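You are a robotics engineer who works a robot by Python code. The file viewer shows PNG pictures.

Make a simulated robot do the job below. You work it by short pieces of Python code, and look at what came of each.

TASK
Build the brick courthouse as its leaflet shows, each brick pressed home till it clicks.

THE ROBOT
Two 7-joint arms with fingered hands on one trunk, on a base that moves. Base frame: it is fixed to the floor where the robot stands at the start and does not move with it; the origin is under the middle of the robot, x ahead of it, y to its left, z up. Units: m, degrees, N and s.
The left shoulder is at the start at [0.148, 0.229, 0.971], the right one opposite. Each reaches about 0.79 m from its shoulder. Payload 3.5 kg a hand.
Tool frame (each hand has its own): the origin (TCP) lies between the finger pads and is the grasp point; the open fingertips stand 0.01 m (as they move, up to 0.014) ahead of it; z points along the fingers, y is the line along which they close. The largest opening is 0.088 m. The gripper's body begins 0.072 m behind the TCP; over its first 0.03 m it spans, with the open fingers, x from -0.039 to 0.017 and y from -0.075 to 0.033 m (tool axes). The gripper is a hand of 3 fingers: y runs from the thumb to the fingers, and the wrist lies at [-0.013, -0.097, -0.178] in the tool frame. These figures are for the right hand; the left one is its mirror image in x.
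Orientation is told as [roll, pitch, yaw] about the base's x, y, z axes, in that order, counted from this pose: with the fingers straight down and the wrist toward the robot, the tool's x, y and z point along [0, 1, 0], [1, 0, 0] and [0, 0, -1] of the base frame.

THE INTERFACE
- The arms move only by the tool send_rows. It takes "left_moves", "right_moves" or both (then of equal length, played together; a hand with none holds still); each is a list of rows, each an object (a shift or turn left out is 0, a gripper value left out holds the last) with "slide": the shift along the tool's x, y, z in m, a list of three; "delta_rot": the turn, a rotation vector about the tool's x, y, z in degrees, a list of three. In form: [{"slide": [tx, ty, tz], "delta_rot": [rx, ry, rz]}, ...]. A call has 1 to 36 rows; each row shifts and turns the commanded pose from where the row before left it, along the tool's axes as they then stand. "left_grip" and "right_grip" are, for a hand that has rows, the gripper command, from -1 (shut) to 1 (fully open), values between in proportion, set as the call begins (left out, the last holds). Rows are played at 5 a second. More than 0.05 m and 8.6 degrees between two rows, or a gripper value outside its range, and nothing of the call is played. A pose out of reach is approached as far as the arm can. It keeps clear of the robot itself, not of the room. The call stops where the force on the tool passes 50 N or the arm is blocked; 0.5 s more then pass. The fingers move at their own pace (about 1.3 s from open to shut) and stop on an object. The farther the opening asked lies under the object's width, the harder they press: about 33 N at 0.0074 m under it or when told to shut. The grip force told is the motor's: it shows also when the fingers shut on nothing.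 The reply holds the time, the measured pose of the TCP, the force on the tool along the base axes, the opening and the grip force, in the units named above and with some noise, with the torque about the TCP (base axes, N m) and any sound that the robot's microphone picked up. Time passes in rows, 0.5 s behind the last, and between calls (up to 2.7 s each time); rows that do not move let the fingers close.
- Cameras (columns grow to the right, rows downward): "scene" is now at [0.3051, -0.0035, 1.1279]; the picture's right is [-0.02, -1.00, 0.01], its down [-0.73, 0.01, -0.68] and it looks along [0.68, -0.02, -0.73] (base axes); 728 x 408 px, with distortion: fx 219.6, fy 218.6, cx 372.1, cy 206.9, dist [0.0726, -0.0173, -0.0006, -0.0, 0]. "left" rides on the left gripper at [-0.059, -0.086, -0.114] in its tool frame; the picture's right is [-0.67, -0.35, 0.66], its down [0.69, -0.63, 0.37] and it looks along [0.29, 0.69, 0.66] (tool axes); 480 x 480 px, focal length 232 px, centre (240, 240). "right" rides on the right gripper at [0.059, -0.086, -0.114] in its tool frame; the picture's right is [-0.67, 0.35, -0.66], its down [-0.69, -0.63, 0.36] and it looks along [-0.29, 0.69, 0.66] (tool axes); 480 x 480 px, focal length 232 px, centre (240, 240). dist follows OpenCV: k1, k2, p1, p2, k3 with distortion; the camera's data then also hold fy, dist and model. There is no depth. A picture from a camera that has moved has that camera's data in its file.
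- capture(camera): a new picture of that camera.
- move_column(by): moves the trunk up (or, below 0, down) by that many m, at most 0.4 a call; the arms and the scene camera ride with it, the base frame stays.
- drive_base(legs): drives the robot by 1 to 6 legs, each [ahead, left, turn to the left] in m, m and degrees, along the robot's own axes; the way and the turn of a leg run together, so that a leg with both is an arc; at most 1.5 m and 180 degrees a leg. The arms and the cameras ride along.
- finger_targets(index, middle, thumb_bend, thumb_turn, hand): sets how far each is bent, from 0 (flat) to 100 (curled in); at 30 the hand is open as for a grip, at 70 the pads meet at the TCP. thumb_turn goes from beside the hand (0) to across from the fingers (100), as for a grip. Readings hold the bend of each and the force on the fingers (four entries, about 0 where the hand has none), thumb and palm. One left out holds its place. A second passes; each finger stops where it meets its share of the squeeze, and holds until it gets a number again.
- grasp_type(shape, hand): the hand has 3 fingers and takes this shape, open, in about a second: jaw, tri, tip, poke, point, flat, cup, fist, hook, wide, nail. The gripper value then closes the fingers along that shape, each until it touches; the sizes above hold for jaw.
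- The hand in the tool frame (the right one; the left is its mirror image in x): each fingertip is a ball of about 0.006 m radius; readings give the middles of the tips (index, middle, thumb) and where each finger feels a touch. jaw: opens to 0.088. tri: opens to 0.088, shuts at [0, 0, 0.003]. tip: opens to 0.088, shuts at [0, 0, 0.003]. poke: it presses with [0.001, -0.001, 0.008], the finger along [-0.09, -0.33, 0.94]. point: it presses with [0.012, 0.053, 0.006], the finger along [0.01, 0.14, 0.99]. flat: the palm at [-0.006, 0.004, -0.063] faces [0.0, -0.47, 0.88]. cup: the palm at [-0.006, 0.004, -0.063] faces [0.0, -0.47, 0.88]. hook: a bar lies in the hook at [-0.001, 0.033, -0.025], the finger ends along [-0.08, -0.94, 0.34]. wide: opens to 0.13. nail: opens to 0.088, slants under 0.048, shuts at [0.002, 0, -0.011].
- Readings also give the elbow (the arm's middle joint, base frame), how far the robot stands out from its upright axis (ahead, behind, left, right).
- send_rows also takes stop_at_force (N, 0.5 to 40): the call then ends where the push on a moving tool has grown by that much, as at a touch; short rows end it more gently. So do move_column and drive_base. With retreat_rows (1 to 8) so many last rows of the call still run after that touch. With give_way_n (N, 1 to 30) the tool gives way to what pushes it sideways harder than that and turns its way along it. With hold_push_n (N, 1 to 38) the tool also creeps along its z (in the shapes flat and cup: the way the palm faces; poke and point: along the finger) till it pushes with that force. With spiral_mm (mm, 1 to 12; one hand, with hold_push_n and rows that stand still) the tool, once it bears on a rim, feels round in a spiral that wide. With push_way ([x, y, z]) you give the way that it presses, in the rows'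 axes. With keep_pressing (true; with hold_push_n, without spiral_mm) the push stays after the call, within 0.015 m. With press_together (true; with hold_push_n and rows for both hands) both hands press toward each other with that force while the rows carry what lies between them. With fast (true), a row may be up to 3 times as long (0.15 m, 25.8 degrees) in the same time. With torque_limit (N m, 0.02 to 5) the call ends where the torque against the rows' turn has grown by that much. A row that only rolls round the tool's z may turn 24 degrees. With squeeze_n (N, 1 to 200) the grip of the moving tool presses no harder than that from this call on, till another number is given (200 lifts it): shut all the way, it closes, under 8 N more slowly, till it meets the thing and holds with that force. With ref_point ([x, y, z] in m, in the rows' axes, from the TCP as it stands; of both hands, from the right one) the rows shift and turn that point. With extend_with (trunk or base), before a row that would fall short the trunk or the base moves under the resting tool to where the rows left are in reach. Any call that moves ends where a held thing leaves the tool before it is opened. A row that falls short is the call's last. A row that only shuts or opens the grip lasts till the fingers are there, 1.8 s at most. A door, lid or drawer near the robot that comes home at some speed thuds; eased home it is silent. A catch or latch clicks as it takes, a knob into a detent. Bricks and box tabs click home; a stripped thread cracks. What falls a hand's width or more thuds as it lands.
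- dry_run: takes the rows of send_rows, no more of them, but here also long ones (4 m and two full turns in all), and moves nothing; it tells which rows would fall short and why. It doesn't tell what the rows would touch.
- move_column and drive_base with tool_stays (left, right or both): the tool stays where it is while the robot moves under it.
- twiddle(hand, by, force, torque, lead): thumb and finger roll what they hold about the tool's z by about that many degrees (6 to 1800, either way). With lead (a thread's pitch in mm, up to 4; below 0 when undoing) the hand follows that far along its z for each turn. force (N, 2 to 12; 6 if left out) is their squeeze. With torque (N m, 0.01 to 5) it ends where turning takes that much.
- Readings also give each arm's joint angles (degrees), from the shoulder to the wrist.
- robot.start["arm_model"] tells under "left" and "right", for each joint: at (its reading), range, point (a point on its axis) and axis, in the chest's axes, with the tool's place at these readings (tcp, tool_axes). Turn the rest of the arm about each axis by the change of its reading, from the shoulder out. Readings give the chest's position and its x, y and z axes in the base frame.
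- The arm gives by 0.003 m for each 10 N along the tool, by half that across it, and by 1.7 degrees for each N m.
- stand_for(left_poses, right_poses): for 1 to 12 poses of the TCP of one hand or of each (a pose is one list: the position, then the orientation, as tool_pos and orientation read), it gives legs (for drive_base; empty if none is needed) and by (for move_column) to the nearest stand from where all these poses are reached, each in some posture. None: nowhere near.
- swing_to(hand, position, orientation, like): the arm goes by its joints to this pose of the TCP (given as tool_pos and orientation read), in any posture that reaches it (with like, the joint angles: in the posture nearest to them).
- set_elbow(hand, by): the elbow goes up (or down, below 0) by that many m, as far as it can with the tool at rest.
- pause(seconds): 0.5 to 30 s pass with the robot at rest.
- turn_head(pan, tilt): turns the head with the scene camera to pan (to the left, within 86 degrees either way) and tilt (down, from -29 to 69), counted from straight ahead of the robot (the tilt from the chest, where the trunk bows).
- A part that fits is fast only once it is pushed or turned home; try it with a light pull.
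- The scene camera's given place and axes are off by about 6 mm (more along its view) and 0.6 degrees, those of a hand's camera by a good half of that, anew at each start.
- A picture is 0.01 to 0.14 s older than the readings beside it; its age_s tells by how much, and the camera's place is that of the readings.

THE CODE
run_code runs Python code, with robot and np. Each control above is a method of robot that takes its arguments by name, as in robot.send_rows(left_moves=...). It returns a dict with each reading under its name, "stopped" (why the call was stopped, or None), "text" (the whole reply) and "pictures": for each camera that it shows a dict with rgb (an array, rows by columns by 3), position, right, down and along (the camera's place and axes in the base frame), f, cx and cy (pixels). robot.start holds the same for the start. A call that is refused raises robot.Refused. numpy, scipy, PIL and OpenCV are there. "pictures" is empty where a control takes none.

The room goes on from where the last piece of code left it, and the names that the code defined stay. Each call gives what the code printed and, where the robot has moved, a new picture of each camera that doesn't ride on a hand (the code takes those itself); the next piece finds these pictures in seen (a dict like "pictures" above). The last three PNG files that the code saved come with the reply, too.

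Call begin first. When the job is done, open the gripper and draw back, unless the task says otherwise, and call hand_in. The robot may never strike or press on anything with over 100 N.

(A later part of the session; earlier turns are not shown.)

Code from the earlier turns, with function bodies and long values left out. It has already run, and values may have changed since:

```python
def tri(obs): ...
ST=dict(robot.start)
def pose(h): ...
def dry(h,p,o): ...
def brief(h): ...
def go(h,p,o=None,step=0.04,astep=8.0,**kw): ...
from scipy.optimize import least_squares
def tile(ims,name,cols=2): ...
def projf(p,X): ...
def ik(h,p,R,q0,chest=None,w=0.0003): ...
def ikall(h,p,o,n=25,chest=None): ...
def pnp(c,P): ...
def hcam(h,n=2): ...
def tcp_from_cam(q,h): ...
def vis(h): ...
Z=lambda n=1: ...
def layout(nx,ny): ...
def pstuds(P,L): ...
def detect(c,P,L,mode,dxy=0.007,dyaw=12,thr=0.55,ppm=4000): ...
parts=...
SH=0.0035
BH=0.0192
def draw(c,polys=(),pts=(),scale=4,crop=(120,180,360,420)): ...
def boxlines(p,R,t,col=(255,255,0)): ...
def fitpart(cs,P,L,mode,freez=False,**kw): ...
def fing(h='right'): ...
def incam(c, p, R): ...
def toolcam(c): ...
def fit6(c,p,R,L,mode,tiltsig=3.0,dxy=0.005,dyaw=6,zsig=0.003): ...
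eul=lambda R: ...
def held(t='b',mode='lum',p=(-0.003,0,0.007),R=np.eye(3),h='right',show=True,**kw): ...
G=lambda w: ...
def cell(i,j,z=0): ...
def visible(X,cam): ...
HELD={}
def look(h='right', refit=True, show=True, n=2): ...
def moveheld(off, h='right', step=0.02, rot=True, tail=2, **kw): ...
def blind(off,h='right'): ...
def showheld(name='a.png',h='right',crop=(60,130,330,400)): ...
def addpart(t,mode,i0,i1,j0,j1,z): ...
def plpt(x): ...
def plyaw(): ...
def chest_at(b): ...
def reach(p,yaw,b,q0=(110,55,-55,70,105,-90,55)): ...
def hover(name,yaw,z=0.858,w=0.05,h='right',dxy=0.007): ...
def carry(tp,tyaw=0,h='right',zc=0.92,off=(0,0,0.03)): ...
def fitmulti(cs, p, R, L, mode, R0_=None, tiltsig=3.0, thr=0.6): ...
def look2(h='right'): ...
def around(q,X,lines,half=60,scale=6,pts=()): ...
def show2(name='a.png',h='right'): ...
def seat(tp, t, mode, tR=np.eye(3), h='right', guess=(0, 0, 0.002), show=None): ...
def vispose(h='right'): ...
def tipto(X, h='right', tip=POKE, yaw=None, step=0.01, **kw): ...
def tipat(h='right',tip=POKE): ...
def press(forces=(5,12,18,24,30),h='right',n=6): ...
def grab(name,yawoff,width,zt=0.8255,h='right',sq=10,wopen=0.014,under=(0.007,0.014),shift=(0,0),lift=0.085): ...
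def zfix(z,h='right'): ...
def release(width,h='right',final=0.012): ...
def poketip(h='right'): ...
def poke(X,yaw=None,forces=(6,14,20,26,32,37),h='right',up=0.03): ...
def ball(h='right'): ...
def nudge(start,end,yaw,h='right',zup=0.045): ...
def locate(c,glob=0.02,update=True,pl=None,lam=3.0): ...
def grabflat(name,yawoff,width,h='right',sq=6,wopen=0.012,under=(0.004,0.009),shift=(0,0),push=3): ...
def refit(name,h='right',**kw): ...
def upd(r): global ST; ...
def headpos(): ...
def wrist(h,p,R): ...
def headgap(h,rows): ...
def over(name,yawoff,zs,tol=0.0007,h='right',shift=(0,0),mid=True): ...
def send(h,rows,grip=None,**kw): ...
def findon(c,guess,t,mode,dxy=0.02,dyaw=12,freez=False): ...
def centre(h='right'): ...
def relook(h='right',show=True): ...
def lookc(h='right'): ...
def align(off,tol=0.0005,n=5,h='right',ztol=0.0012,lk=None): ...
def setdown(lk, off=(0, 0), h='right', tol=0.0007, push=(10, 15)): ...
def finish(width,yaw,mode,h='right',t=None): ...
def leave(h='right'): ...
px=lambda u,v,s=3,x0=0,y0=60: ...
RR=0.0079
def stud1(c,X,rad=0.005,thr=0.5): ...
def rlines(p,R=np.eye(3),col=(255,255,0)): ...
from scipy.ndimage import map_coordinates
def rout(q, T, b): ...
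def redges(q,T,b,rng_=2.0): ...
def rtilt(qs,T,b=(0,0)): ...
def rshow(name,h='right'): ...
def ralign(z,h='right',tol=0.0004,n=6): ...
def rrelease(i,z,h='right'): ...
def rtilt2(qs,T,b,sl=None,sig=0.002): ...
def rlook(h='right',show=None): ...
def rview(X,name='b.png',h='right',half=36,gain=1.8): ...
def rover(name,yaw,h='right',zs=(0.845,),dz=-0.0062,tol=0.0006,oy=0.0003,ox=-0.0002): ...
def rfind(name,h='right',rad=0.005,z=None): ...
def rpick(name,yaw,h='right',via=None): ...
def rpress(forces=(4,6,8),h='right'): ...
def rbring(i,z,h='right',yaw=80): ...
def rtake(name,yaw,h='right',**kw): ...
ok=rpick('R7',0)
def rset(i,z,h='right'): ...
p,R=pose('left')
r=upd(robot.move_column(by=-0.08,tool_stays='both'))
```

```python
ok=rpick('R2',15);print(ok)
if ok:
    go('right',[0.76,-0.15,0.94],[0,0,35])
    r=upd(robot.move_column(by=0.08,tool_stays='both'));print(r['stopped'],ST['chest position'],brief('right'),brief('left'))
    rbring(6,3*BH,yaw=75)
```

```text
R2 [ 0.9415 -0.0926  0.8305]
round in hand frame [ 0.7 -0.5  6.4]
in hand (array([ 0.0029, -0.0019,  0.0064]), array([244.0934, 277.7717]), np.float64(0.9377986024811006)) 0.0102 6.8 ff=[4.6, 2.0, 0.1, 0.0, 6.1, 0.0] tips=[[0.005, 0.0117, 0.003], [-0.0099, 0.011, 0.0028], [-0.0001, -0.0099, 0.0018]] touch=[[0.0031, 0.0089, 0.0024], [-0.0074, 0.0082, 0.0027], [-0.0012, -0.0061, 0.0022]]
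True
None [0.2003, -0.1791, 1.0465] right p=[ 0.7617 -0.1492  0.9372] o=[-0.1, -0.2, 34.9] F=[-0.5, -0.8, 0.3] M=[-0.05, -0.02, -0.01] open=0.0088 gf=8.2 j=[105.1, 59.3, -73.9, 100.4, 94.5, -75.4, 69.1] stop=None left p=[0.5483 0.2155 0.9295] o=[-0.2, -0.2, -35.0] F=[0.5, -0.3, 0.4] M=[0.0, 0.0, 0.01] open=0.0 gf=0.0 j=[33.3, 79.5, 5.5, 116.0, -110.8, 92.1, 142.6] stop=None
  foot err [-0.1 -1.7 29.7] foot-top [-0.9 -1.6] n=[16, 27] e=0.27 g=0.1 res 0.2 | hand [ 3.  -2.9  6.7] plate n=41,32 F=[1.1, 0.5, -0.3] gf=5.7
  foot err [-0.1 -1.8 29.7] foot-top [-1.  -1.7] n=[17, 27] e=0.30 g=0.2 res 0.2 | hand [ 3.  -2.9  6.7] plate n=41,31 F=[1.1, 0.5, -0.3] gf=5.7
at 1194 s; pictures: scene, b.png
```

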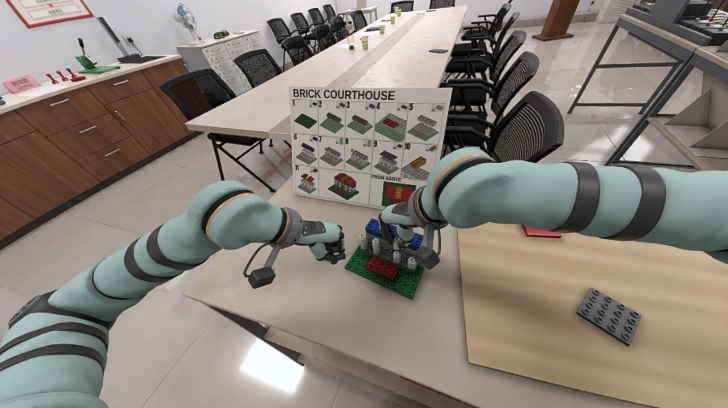

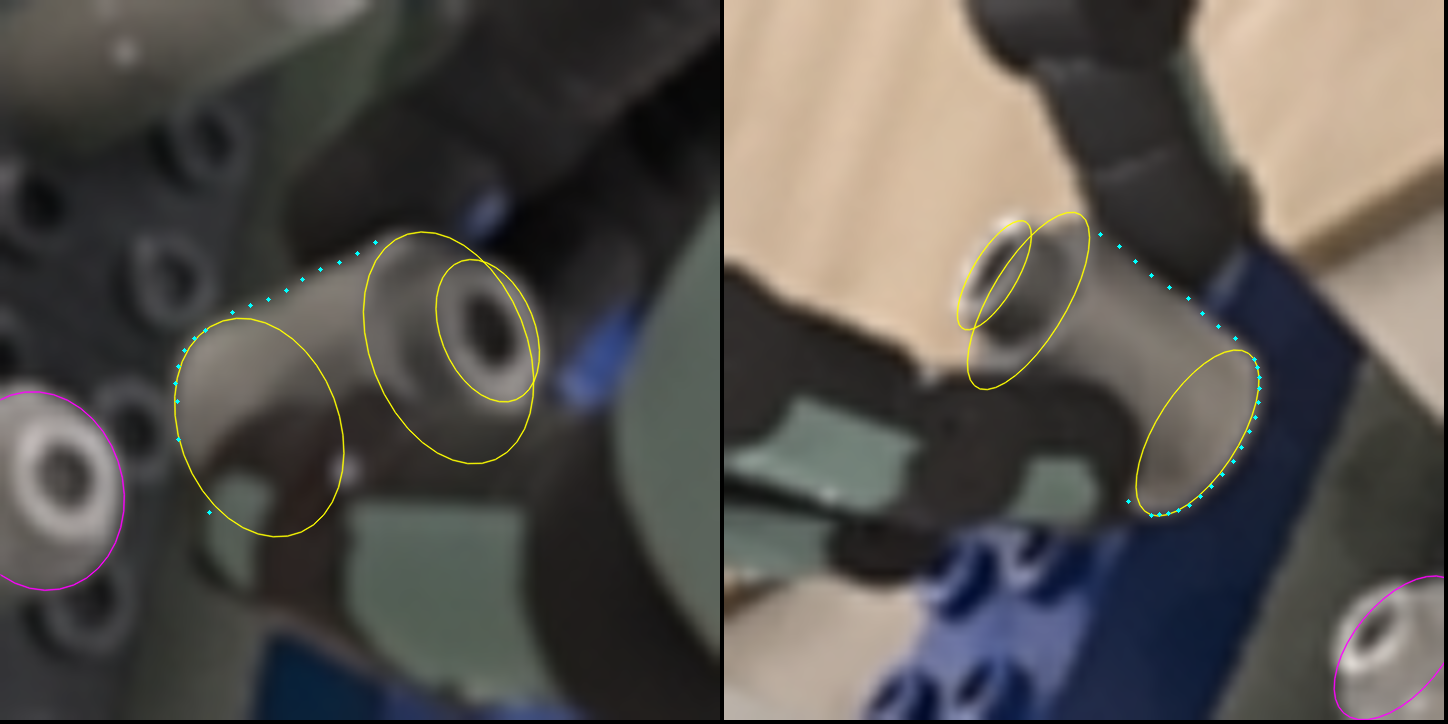

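```python
print(rset(6,3*BH))
```

```text
foot err [ 3.5  1.3 13.4] foot-top [1.2 0.4] n=[15, 26] e=0.20 g=0.1 res 0.0 | hand [ 2.4 -2.2  7.2] plate n=38,28 F=[-0.2, 0.6, -0.1] gf=6.0
  foot err [0.5 0.6 7.6] foot-top [1.3 0.6] n=[15, 23] e=0.27 g=0.1 res 0.1 | hand [ 2.4 -2.1  7.2] plate n=38,33 F=[0.0, 0.2, 0.2] gf=5.8
  foot err [-0.1 -0.7  7.8] foot-top [1.4 0.7] n=[14, 21] e=0.22 g=0.1 res 0.0 | hand [ 2.3 -2.   7.4] plate n=36,31 F=[-0.4, 0.7, 0.1] gf=5.3
  foot err [-0.1  0.3  7.9] foot-top [1.1 0.6] n=[15, 25] e=0.19 g=0.1 res 0.1 | hand [ 2.4 -2.1  7.2] plate n=37,33 F=[0.2, 0.5, -0.6] gf=5.5
  foot err [0.3 0.5 4. ] foot-top [0.3 0.2] n=[14, 21] e=0.23 g=0.1 res 0.2 | hand [ 3.2 -2.6  7.8] plate n=36,30 F=[1.2, -0.5, 4.5] gf=7.6
  foot err [0.3 0.7 4.1] foot-top [0.5 0.2] n=[14, 20] e=0.30 g=0.1 res 0.3 | hand [ 3.  -2.4  8.1] plate n=35,29 F=[0.0, -1.1, 3.6] gf=7.9
  foot err [0.2 0.3 0.2] foot-top [ 1.1 -1.3] n=[14, 20] e=0.57 g=0.2 res 0.1 | hand [ 3.8 -2.   7.2] plate n=34,30 F=[-0.5, -0.8, 2.7] gf=7.8
   >> heard: click
  foot err [ 0.   0.2 -0.6] foot-top [-0.2  0. ] n=[15, 16] e=0.37 g=0.1 res 0.1 | hand [ 3.5 -2.8  8. ] plate n=32,28 F=[-0.6, 0.0, 6.3] gf=8.3
0.0212 [-0.6, -0.4, -1.0] [0.1, 0.1, 0.1, 0.1, 0.1, 0.0]
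stands at [-0. -0.  0.] plate [0.5871 0.037  0.8092] 3.12
True
at 1209 s; pictures: scene, b.png
```

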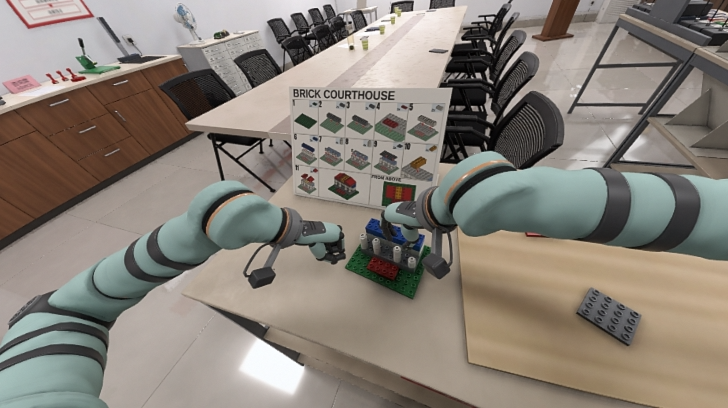

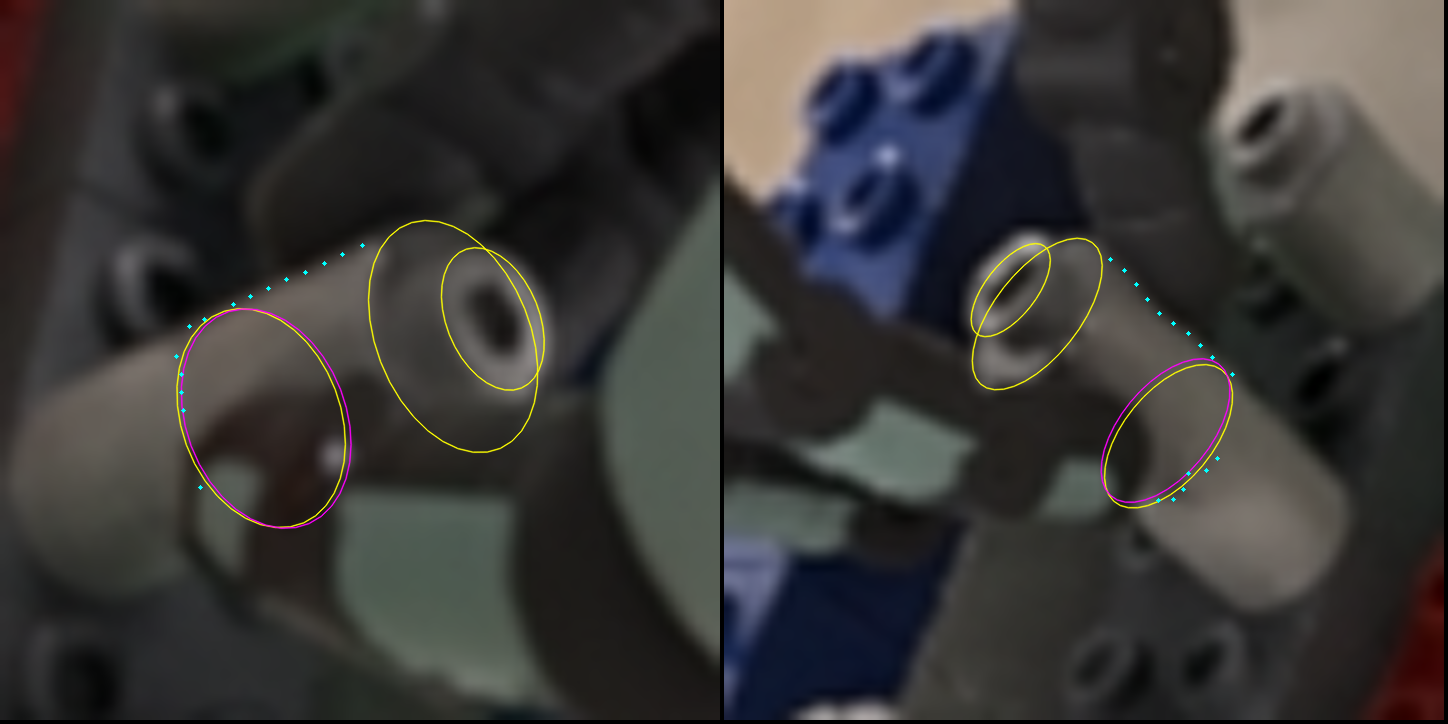

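```python
def trunk(by):
    r=upd(robot.move_column(by=by,tool_stays='both'));print('trunk',r['stopped'],ST['chest position'],ST['right_tool_pos'],ST['left_tool_pos'])
p,R=pose('right');go('right',[p[0],p[1],0.95]);go('right',[0.76,-0.15,0.95],[0,0,35])
p,R=pose('left');go('left',[0.548,0.216,0.93],[0,0,-35],step=0.025)
trunk(-0.08)
ok=rpick('R5',10);print(ok)
if ok:
    go('right',[0.76,-0.15,0.94],[0,0,35]);trunk(0.08)
    rbring(8,3*BH,yaw=78)
```

```text
trunk None [0.2403, -0.1708, 0.9527] [0.7616, -0.1501, 0.9496] [0.5479, 0.2155, 0.9312]
R5 [ 0.989  -0.2626  0.8305]
round in hand frame [-0.3 -0.2  5.9]
in hand (array([ 0.0026, -0.001 ,  0.0059]), array([242.4761, 277.4612]), np.float64(0.9590526168670132)) 0.0118 5.7 ff=[3.5, 1.1, 0.0, 0.1, 4.9, 0.0] tips=[[0.0047, 0.0118, 0.0035], [-0.0103, 0.0103, 0.003], [-0.0005, -0.0112, 0.002]] touch=[[0.0035, 0.0089, 0.0024], [-0.0061, 0.0075, 0.0027], [0.0009, -0.0061, 0.0014]]
True
trunk None [0.1996, -0.1808, 1.0481] [0.7576, -0.1501, 0.9393] [0.548, 0.2163, 0.9302]
  foot err [-0.6  0.5 30. ] foot-top [-0.6  0.3] n=[16, 24] e=0.23 g=0.2 no left stud | hand [ 1.9 -1.7  5.8] plate n=29,28 F=[0.0, -0.5, 0.5] gf=6.0
  foot err [-0.6  0.4 30. ] foot-top [-0.6  0.2] n=[16, 24] e=0.23 g=0.2 no left stud | hand [ 1.8 -1.6  5.9] plate n=29,26 F=[0.0, -0.5, 0.5] gf=6.0
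at 1245 s; pictures: scene, b.png
```

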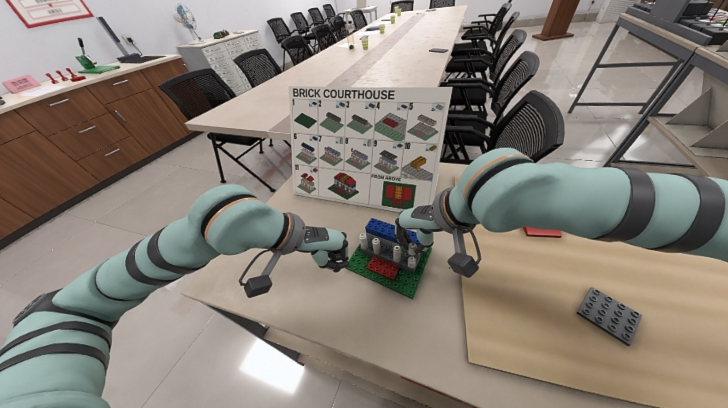

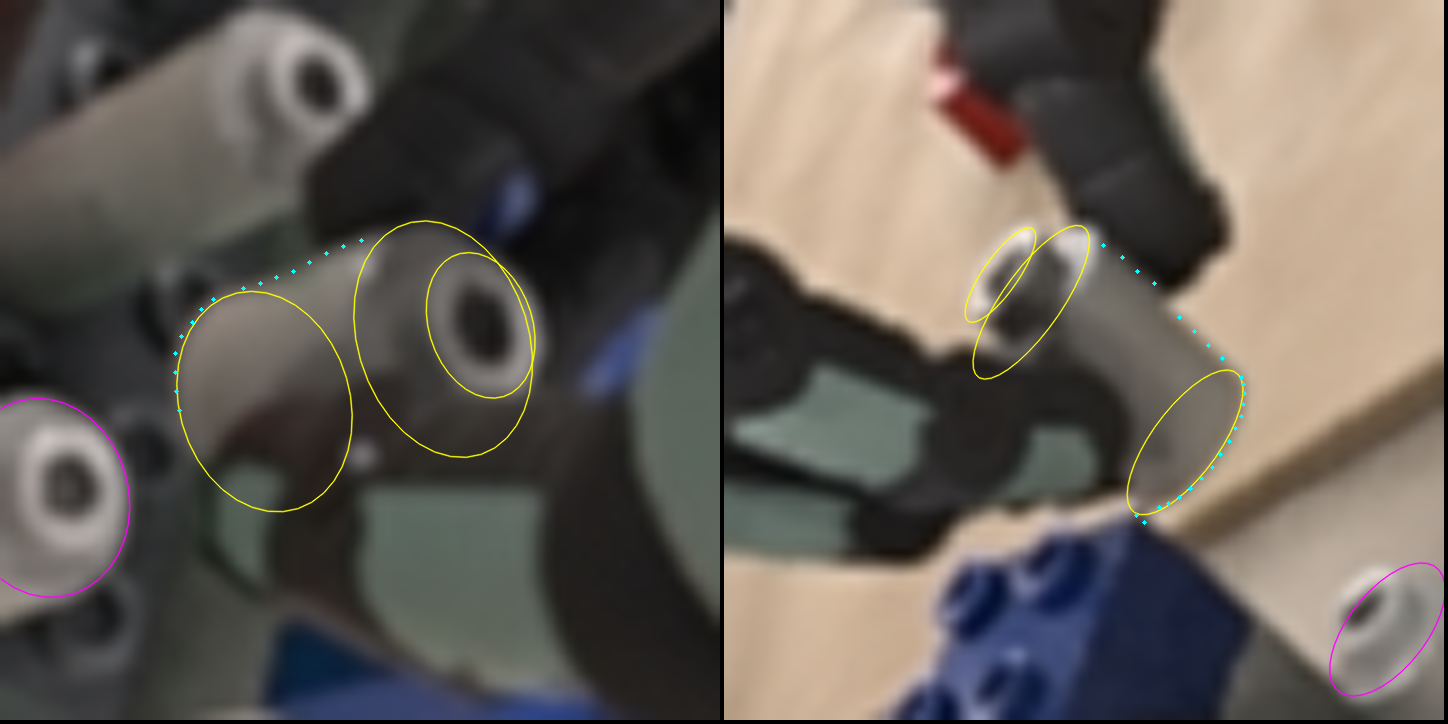

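```python
print(rset(8,3*BH))
```

```text
foot err [ 0.6 -2.  12.5] foot-top [ 0.4 -0.3] n=[15, 20] e=0.26 g=0.1 res 0.2 | hand [ 1.9 -1.1  6.5] plate n=31,25 F=[-0.1, 1.0, 0.2] gf=6.4
  foot err [-0.2 -0.1  6.5] foot-top [0.6 0.1] n=[13, 17] e=0.29 g=0.2 res 0.2 | hand [ 2.  -1.2  6.3] plate n=30,22 F=[0.3, 0.2, 0.1] gf=5.7
  foot err [-0.1 -0.4  3.9] foot-top [0.7 0.3] n=[16, 19] e=0.26 g=0.1 res 0.1 | hand [ 1.5 -0.9  6.9] plate n=28,23 F=[0.5, -0.7, 2.5] gf=8.4
  foot err [-0.   0.3  2.4] foot-top [-0.5 -0.8] n=[14, 17] e=0.18 g=0.2 res 0.1 | hand [ 2.4 -1.5  7.1] plate n=29,22 F=[-1.4, 0.4, 3.0] gf=8.5
  foot err [-0.2  0.1 -0.2] foot-top [-0.8 -0.3] n=[14, 15] e=0.37 g=0.2 res 0.2 | hand [ 2.2 -1.4  7.4] plate n=28,21 F=[-0.7, 0.4, 4.3] gf=8.4
   >> heard: click
  foot err [-0.   0.2 -0.1] foot-top [0.3 0.1] n=[11, 15] e=0.29 g=0.1 res 0.0 | hand [ 2.2 -1.3  8. ] plate n=27,21 F=[-1.6, 0.6, 6.5] gf=7.9
   >> heard: pop
0.022 [0.8, -0.8, 1.4] [1.5, 0.6, 0.1, 0.1, 0.0, 0.0]
stands at [ 0.2 -0.   0. ] plate [0.5885 0.0403 0.8104] 2.62
True
at 1259 s; pictures: scene, b.png
```

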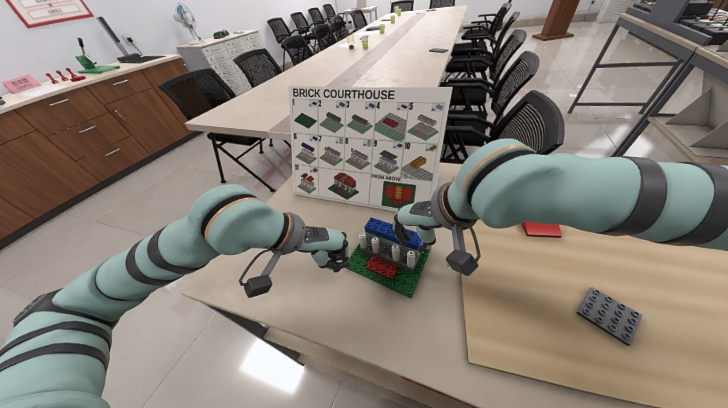

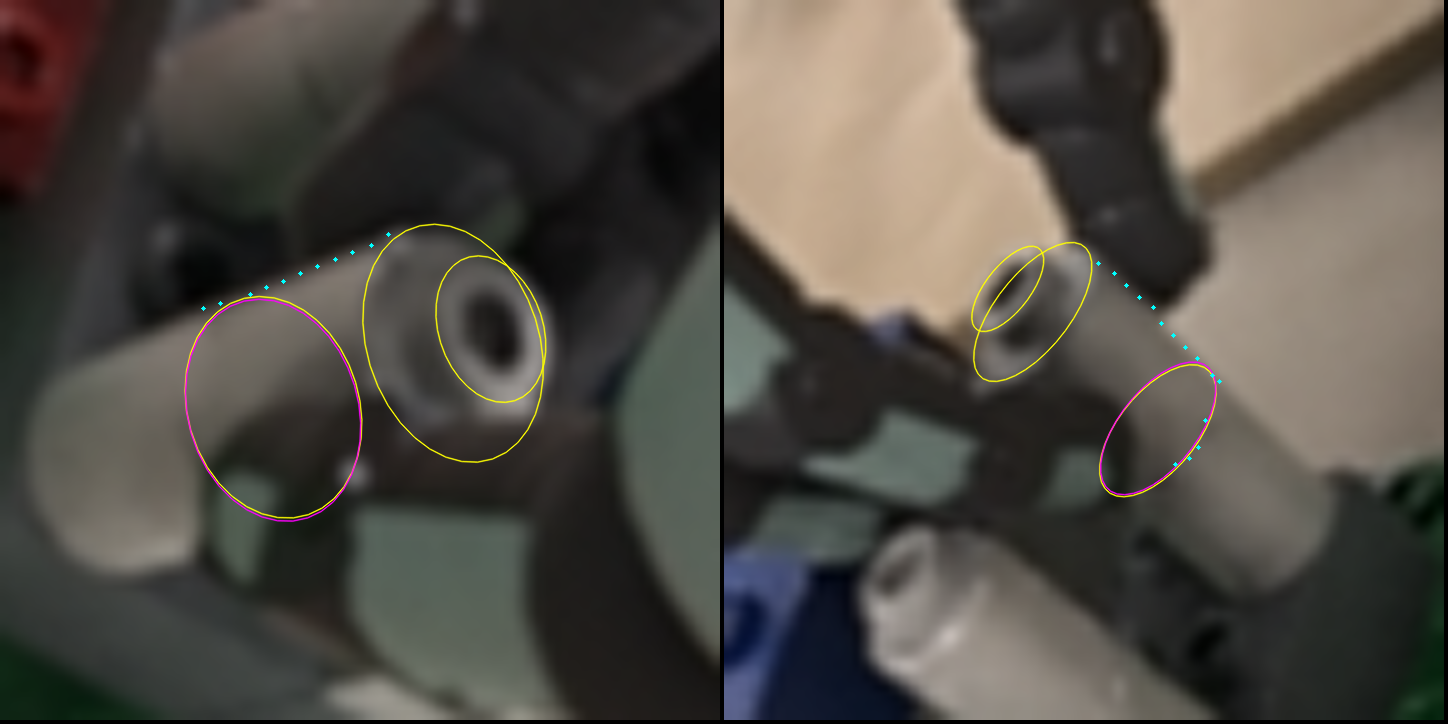

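```python
def cols(name='b.png',z=3*BH):
    c=hcam('right',3);cl=hcam('left',3);pl=locate(c);pll=locate(cl,update=False);qs=[incam(c,*pl[:2]),incam(cl,*pll[:2])];ims=[]
    for i in(1,3,6,8):
        X=cell(i,3,z);s=[stud1(q,X,0.004,0.6) for q in qs]
        if all(s):T,res=tri([(q,a[1]) for q,a in zip(qs,s)]);print(i,'top err',((T-X)*1000).round(1),np.abs(res).max())
        else:print(i,[a and ((a[0]-X)*1000).round(1) for a in s])
    for q in qs:
        L=sum([rlines(cell(i,3,z),col=(255,0,255))[:1]+rlines(cell(i,3,2*BH),col=(255,0,255))[2:] for i in(1,3,6,8)],[])
        q=dict(q);q['rgb']=np.clip(np.asarray(q['rgb'])*1.3,0,255);ims.append(around(q,cell(5.5,3,0.035),L,90,5))
    tile(ims,name);return qs
qs=cols()
```

```text
1 [array([-0.1, -0.1,  0. ]), None]
3 [array([ 0.1, -0.3,  0. ]), None]
6 top err [0.4 1.5 0. ] 0.1
8 top err [ 0.2 -0.  -0.1] 0.1
at 1259 s; pictures: b.png
```

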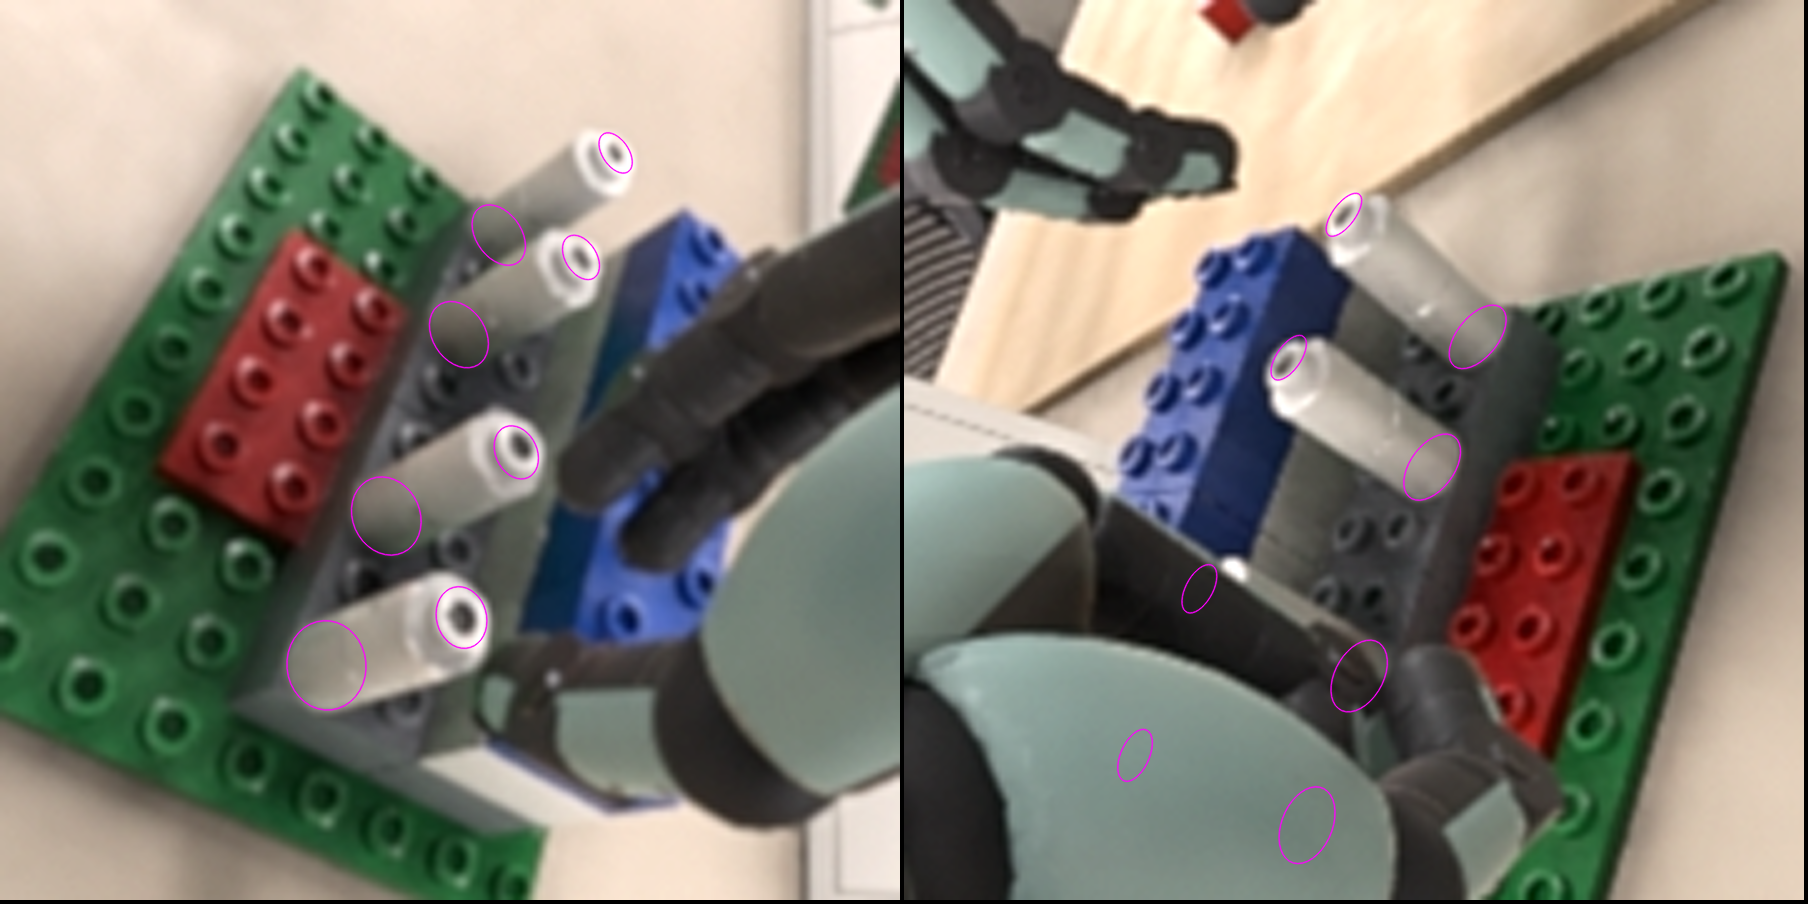

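```python
h='right';X=cell(6,3,3*BH)+[0.0004,0.0015,0];tip=np.array([-0.0012,0.0008,0])
send(h,Z(1),grip=G(0.0225))
tipto(X+[0,0,0.025],h,tip,yaw=55,step=0.01);tipto(X+[0,0,0.012],h,tip,yaw=55,step=0.005);print((tipat(h,tip)-X)*1000)
for k in range(3):
    d=tipat(h,tip)-X
    if np.linalg.norm(d[:2])<0.0006:break
    tipto(X+[d[0]*0.2,d[1]*0.2,0.012],h,tip,step=0.005)
print((tipat(h,tip)-X)*1000)
r=tipto(X+[0,0,-0.0055],h,tip,step=0.003,stop_at_force=2);print(r['stopped'],(tipat(h,tip)-X)*1000,fing())
qs=rview(cell(6,3,3*BH),gain=1.3)
```

```text
[ 0.1067  0.9036 11.7688]
[-0.2502 -0.1113 12.2743]
   >> stopped in row 6 (right hand): the force on the tool changed by as much as was asked; the commanded pose now lies on the row's line, as far along as the tool got
stopped in row 6 (right hand): the force on the tool changed by as much as was asked; the commanded pose now lies on the row's line, as far along as the tool got [ 0.2032 -0.2569  0.6624] ff=[0.0, 0.1, 0.0, 0.0, 0.0, 0.0] tips=[[0.0053, 0.0168, 0.0025], [-0.0102, 0.0166, 0.0028], [-0.0004, -0.0176, 0.0023]] touch=None
plate [0.5881 0.0387 0.8101] 2.83 [(array([-0.0085, -0.0227,  0.0586]), array([234.8656, 281.6299]), np.float64(0.9664999166427999)), (array([-0.0093, -0.0216,  0.0586]), array([214.6571, 175.2207]), np.float64(0.8786081876396084))]
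top err [0.3 1.6 0.1] [array([-0.,  0.]), array([-0.,  0.])]
at 1265 s; pictures: scene, b.png
```

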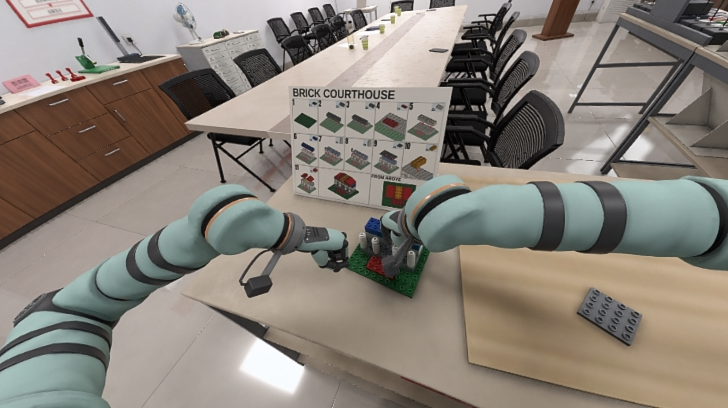

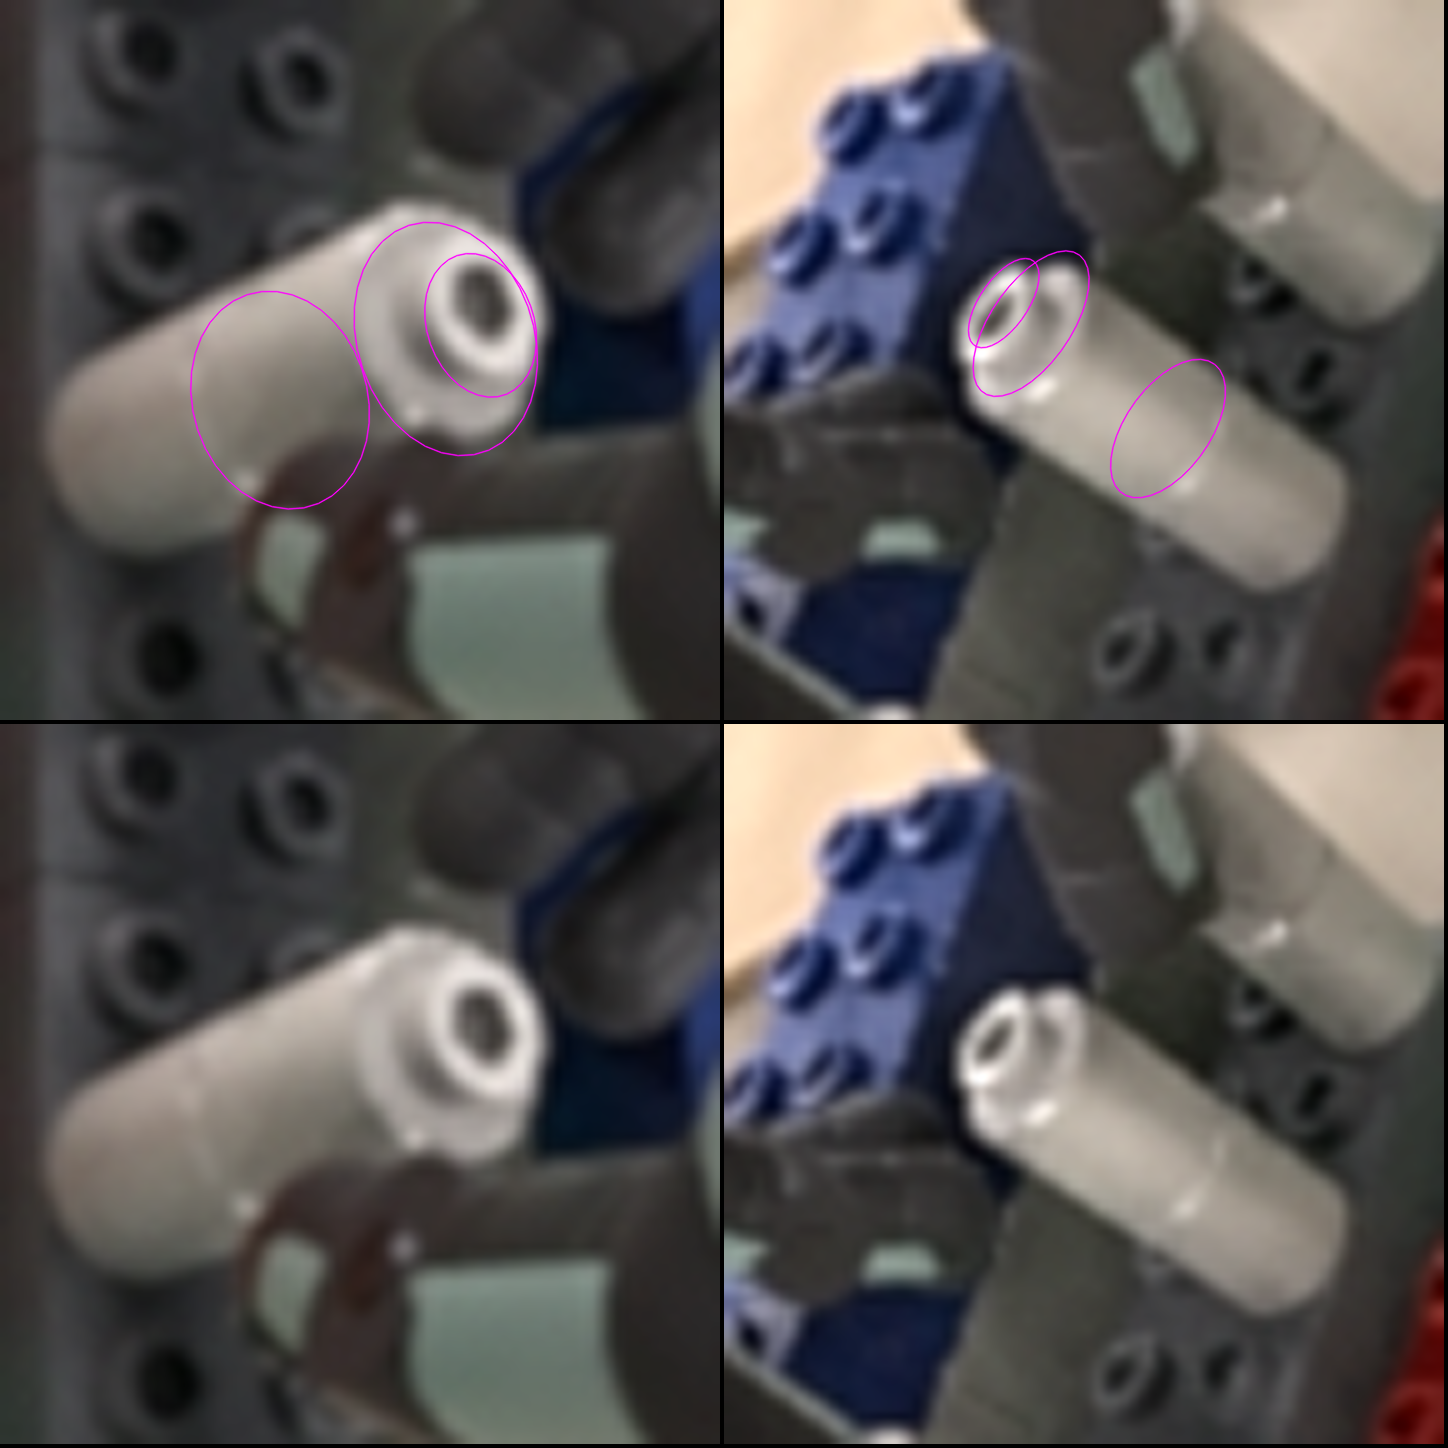

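```python
send(h,[{'slide':[0,0,0.002]}]*3+Z(2));print((tipat(h,tip)-X)*1000,fing())
if max(ST[h+'_finger forces'])<0.5:
    for w in (0.019,0.0155,0.012,0.008,0.004): r=send(h,Z(1),grip=G(w),squeeze_n=8)
    send(h,Z(1));print(fing())
    H=HELD[h]=dict(t='r',mode='lum',p=np.array([0.0015,-0.0015,0.0055]),R=np.eye(3),tp=cell(6,3,3*BH))
    rlook(show='b.png')
```

```text
[-1.7694  0.1815 -3.2446] ff=[0.1, 5.8, 0.0, 0.0, 0.0, 0.1] tips=[[0.0053, 0.0168, 0.0025], [-0.0087, 0.0168, 0.0028], [-0.0004, -0.0176, 0.0023]] touch=[None, [-0.0126, 0.0305, -0.0001], None]
at 1266 s; pictures: scene
```

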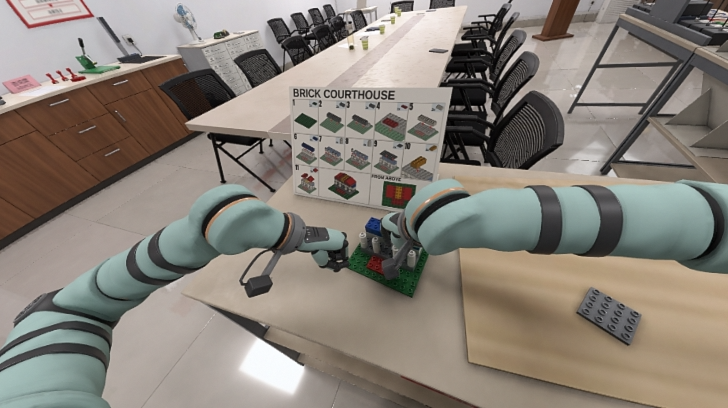

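```python
send(h,[{'slide':[0,0,-0.004]}]*4+Z(1));send(h,Z(2),grip=G(0.009))
def circ(h='right'):
    t=np.array(ST[h+'_fingertips']);A=2*(t[1:,:2]-t[0,:2]);b=(t[1:,:2]**2).sum(1)-(t[0,:2]**2).sum();c=np.linalg.solve(A,b);return np.r_[c,t[:,2].mean()],np.linalg.norm(t[0,:2]-c)
tip,rad=circ();print(tip,rad)
X=cell(6,3,3*BH)+[0.0001,0.0003,0]
for k in range(4):
    d=tipat(h,tip)-X;print(d*1000)
    if k and np.linalg.norm(d[:2])<0.0004:break
    tipto(X+[d[0]*0.15,d[1]*0.15,0.006],h,tip,yaw=62 if k==0 else None,step=0.004)
for f in(3,5,7):
    r=send(h,Z(6),hold_push_n=f);print(f,(tipat(h,tip)-X)*1000,ST[h+'_ft_force'],fing())
    if 'click' in r['text']:break
qs=rview(cell(6,3,3*BH),gain=1.3)
```

```text
[-0.0029  0.0018  0.0015] 0.008478547877791691
[0.9664 1.7461 9.1653]
[0.0164 0.2729 6.8284]
3 [0.2461 0.3575 4.0219] [0.5, 0.1, 2.8] ff=[0.0, 3.2, 0.0, 0.0, 0.1, 0.0] tips=[[0.0049, 0.0095, 0.0033], [-0.0089, 0.0106, 0.0031], [0.0002, -0.0112, 0.0019]] touch=[None, [-0.0056, 0.0084, 0.0088], None]
5 [-0.2237 -0.0035  4.2175] [0.4, -0.4, 5.8] ff=[0.0, 5.3, 0.1, 0.1, 0.0, 0.0] tips=[[0.0049, 0.0095, 0.0033], [-0.0096, 0.0091, 0.0028], [0.0002, -0.0112, 0.0019]] touch=[None, [-0.006, 0.0079, 0.0083], None]
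7 [0.2716 0.7847 4.2409] [0.8, -0.7, 7.6] ff=[0.1, 7.4, 0.1, 0.0, 0.1, 0.1] tips=[[0.0049, 0.0095, 0.0033], [-0.0089, 0.0099, 0.0025], [0.0002, -0.0112, 0.0019]] touch=[None, [-0.0066, 0.0081, 0.0104], None]
plate [0.5903 0.039  0.8097] 2.94 [None, (array([-0.0087, -0.021 ,  0.0586]), array([213.1136, 176.3008]), np.float64(0.43763041366650424))]
at 1274 s; pictures: scene, b.png
```

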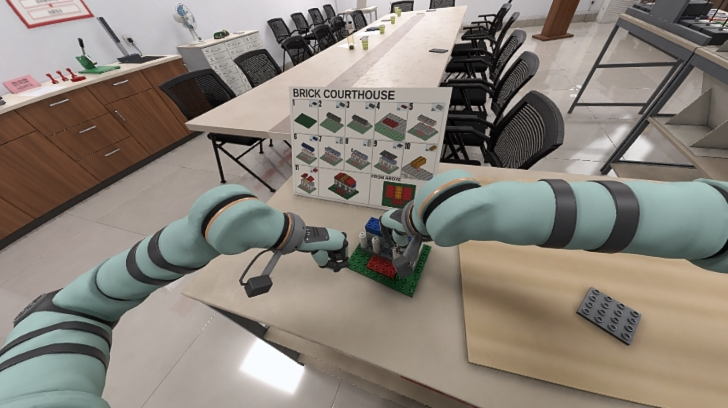

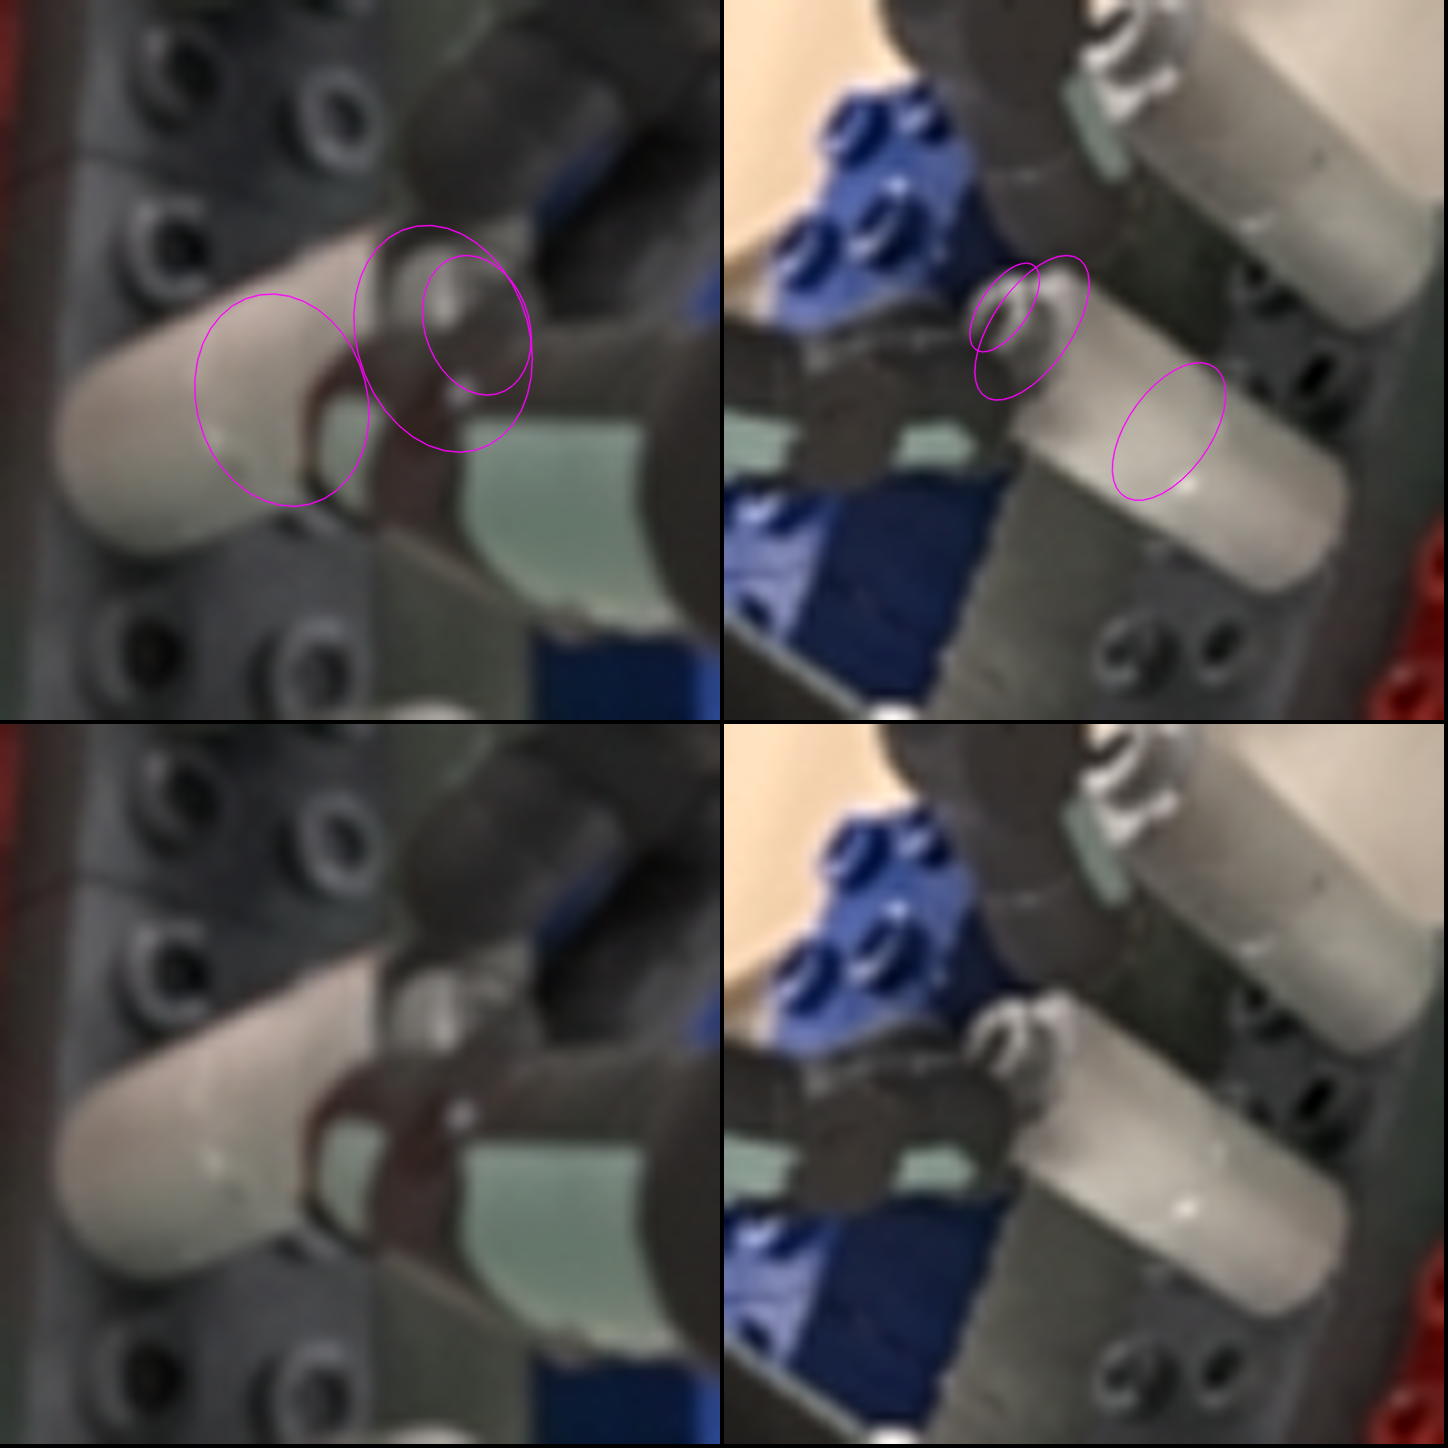

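```python
def lean(i,z=3*BH):
    c=hcam('right',3);cl=hcam('left',3);pl=locate(c);pll=locate(cl,update=False);qs=[incam(c,*pl[:2]),incam(cl,*pll[:2])]
    B=cell(i,3,BH-SH);x=np.zeros(3);zz=np.linspace(0.004,0.034,16)
    def model(q,x):
        v=q['position']-B;v[2]=0;D=np.linalg.norm(v);v/=D;w=np.cross([0,0,1],v);a0=np.arccos(RR/D);ax=np.r_[x[:2]/0.042,1]
        P=np.array([B+ax*t+RR*(np.cos(a0)*v+s*np.sin(a0)*w) for s in(-1,1) for t in zz]);uv=projf(q,P);t=projf(q,P+ax*1e-4)-uv;t/=np.linalg.norm(t,axis=1)[:,None];n=t[:,::-1]*[1,-1]
        n*=np.sign(((uv-projf(q,B+ax*0.02))*n).sum(1))[:,None];return uv,n
    for rg in(3.5,1.5):
        E=[]
        for q in qs:
            g=np.asarray(q['rgb']).astype(float).mean(2);uv,n=model(q,x);s=np.arange(-rg-1,rg+1.01,0.25);e=[]
            for k in range(len(uv)):
                p=map_coordinates(g,(uv[k]+s[:,None]*n[k])[:,::-1].T,order=3,mode='nearest');d=p[:-4]-p[4:];j=d[1:-1].argmax()+1
                if d[j]>12:e.append((k,uv[k]+n[k]*(s[j+2]+0.125*(d[j-1]-d[j+1])/(d[j-1]-2*d[j]+d[j+1]-1e-9))))
            E.append(e)
        def f(x):
            r=[]
            for q,e in zip(qs,E):uv,n=model(q,x);r+=[(uv[k]-p)@n[k]+x[2] for k,p in e]
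            return np.r_[r,(x[2]-0.15)*3]
        x=least_squares(f,x,loss='cauchy',f_scale=0.25,x_scale=[1e-3,1e-3,1]).x
    print('lean',i,(x[:2]*1000).round(1),[len(e) for e in E],round(x[2],2));return x[:2],c,pl
ok=False
for k in range(4):
    l,c,pl=lean(6);d=-np.r_[l,0];d*=min(1,0.0012/np.linalg.norm(d));d=c['R'].T@pl[1]@d
    r=send(h,[{'slide':(d/3).tolist()}]*3+Z(3),hold_push_n=6);print(ST[h+'_ft_force'],fing())
    if 'click' in r['text']:ok=True;break
print(ok);lean(6);qs=rview(cell(6,3,3*BH),gain=1.3)
```

```text
lean 6 [0.4 1.7] [24, 32] 0.2
[0.2, -0.7, 5.4] ff=[0.3, 4.6, 0.1, 0.1, 0.1, 0.1] tips=[[0.0049, 0.0095, 0.0033], [-0.0098, 0.0127, 0.0035], [0.0002, -0.0112, 0.0019]] touch=[None, [-0.0056, 0.0093, 0.0095], None]
lean 6 [1.3 1.7] [25, 32] 0.2
   >> heard: click
[0.3, 1.0, 7.5] ff=[0.0, 7.1, 0.0, 0.0, 0.0, 0.0] tips=[[0.0049, 0.0095, 0.0033], [-0.0087, 0.0106, 0.004], [0.0002, -0.0112, 0.0019]] touch=[None, [-0.0061, 0.0079, 0.0104], None]
True
lean 6 [-0.5  0.1] [26, 32] 0.18
plate [0.5909 0.0368 0.81  ] 3.01 [None, None]
at 1277 s; pictures: scene, b.png
```

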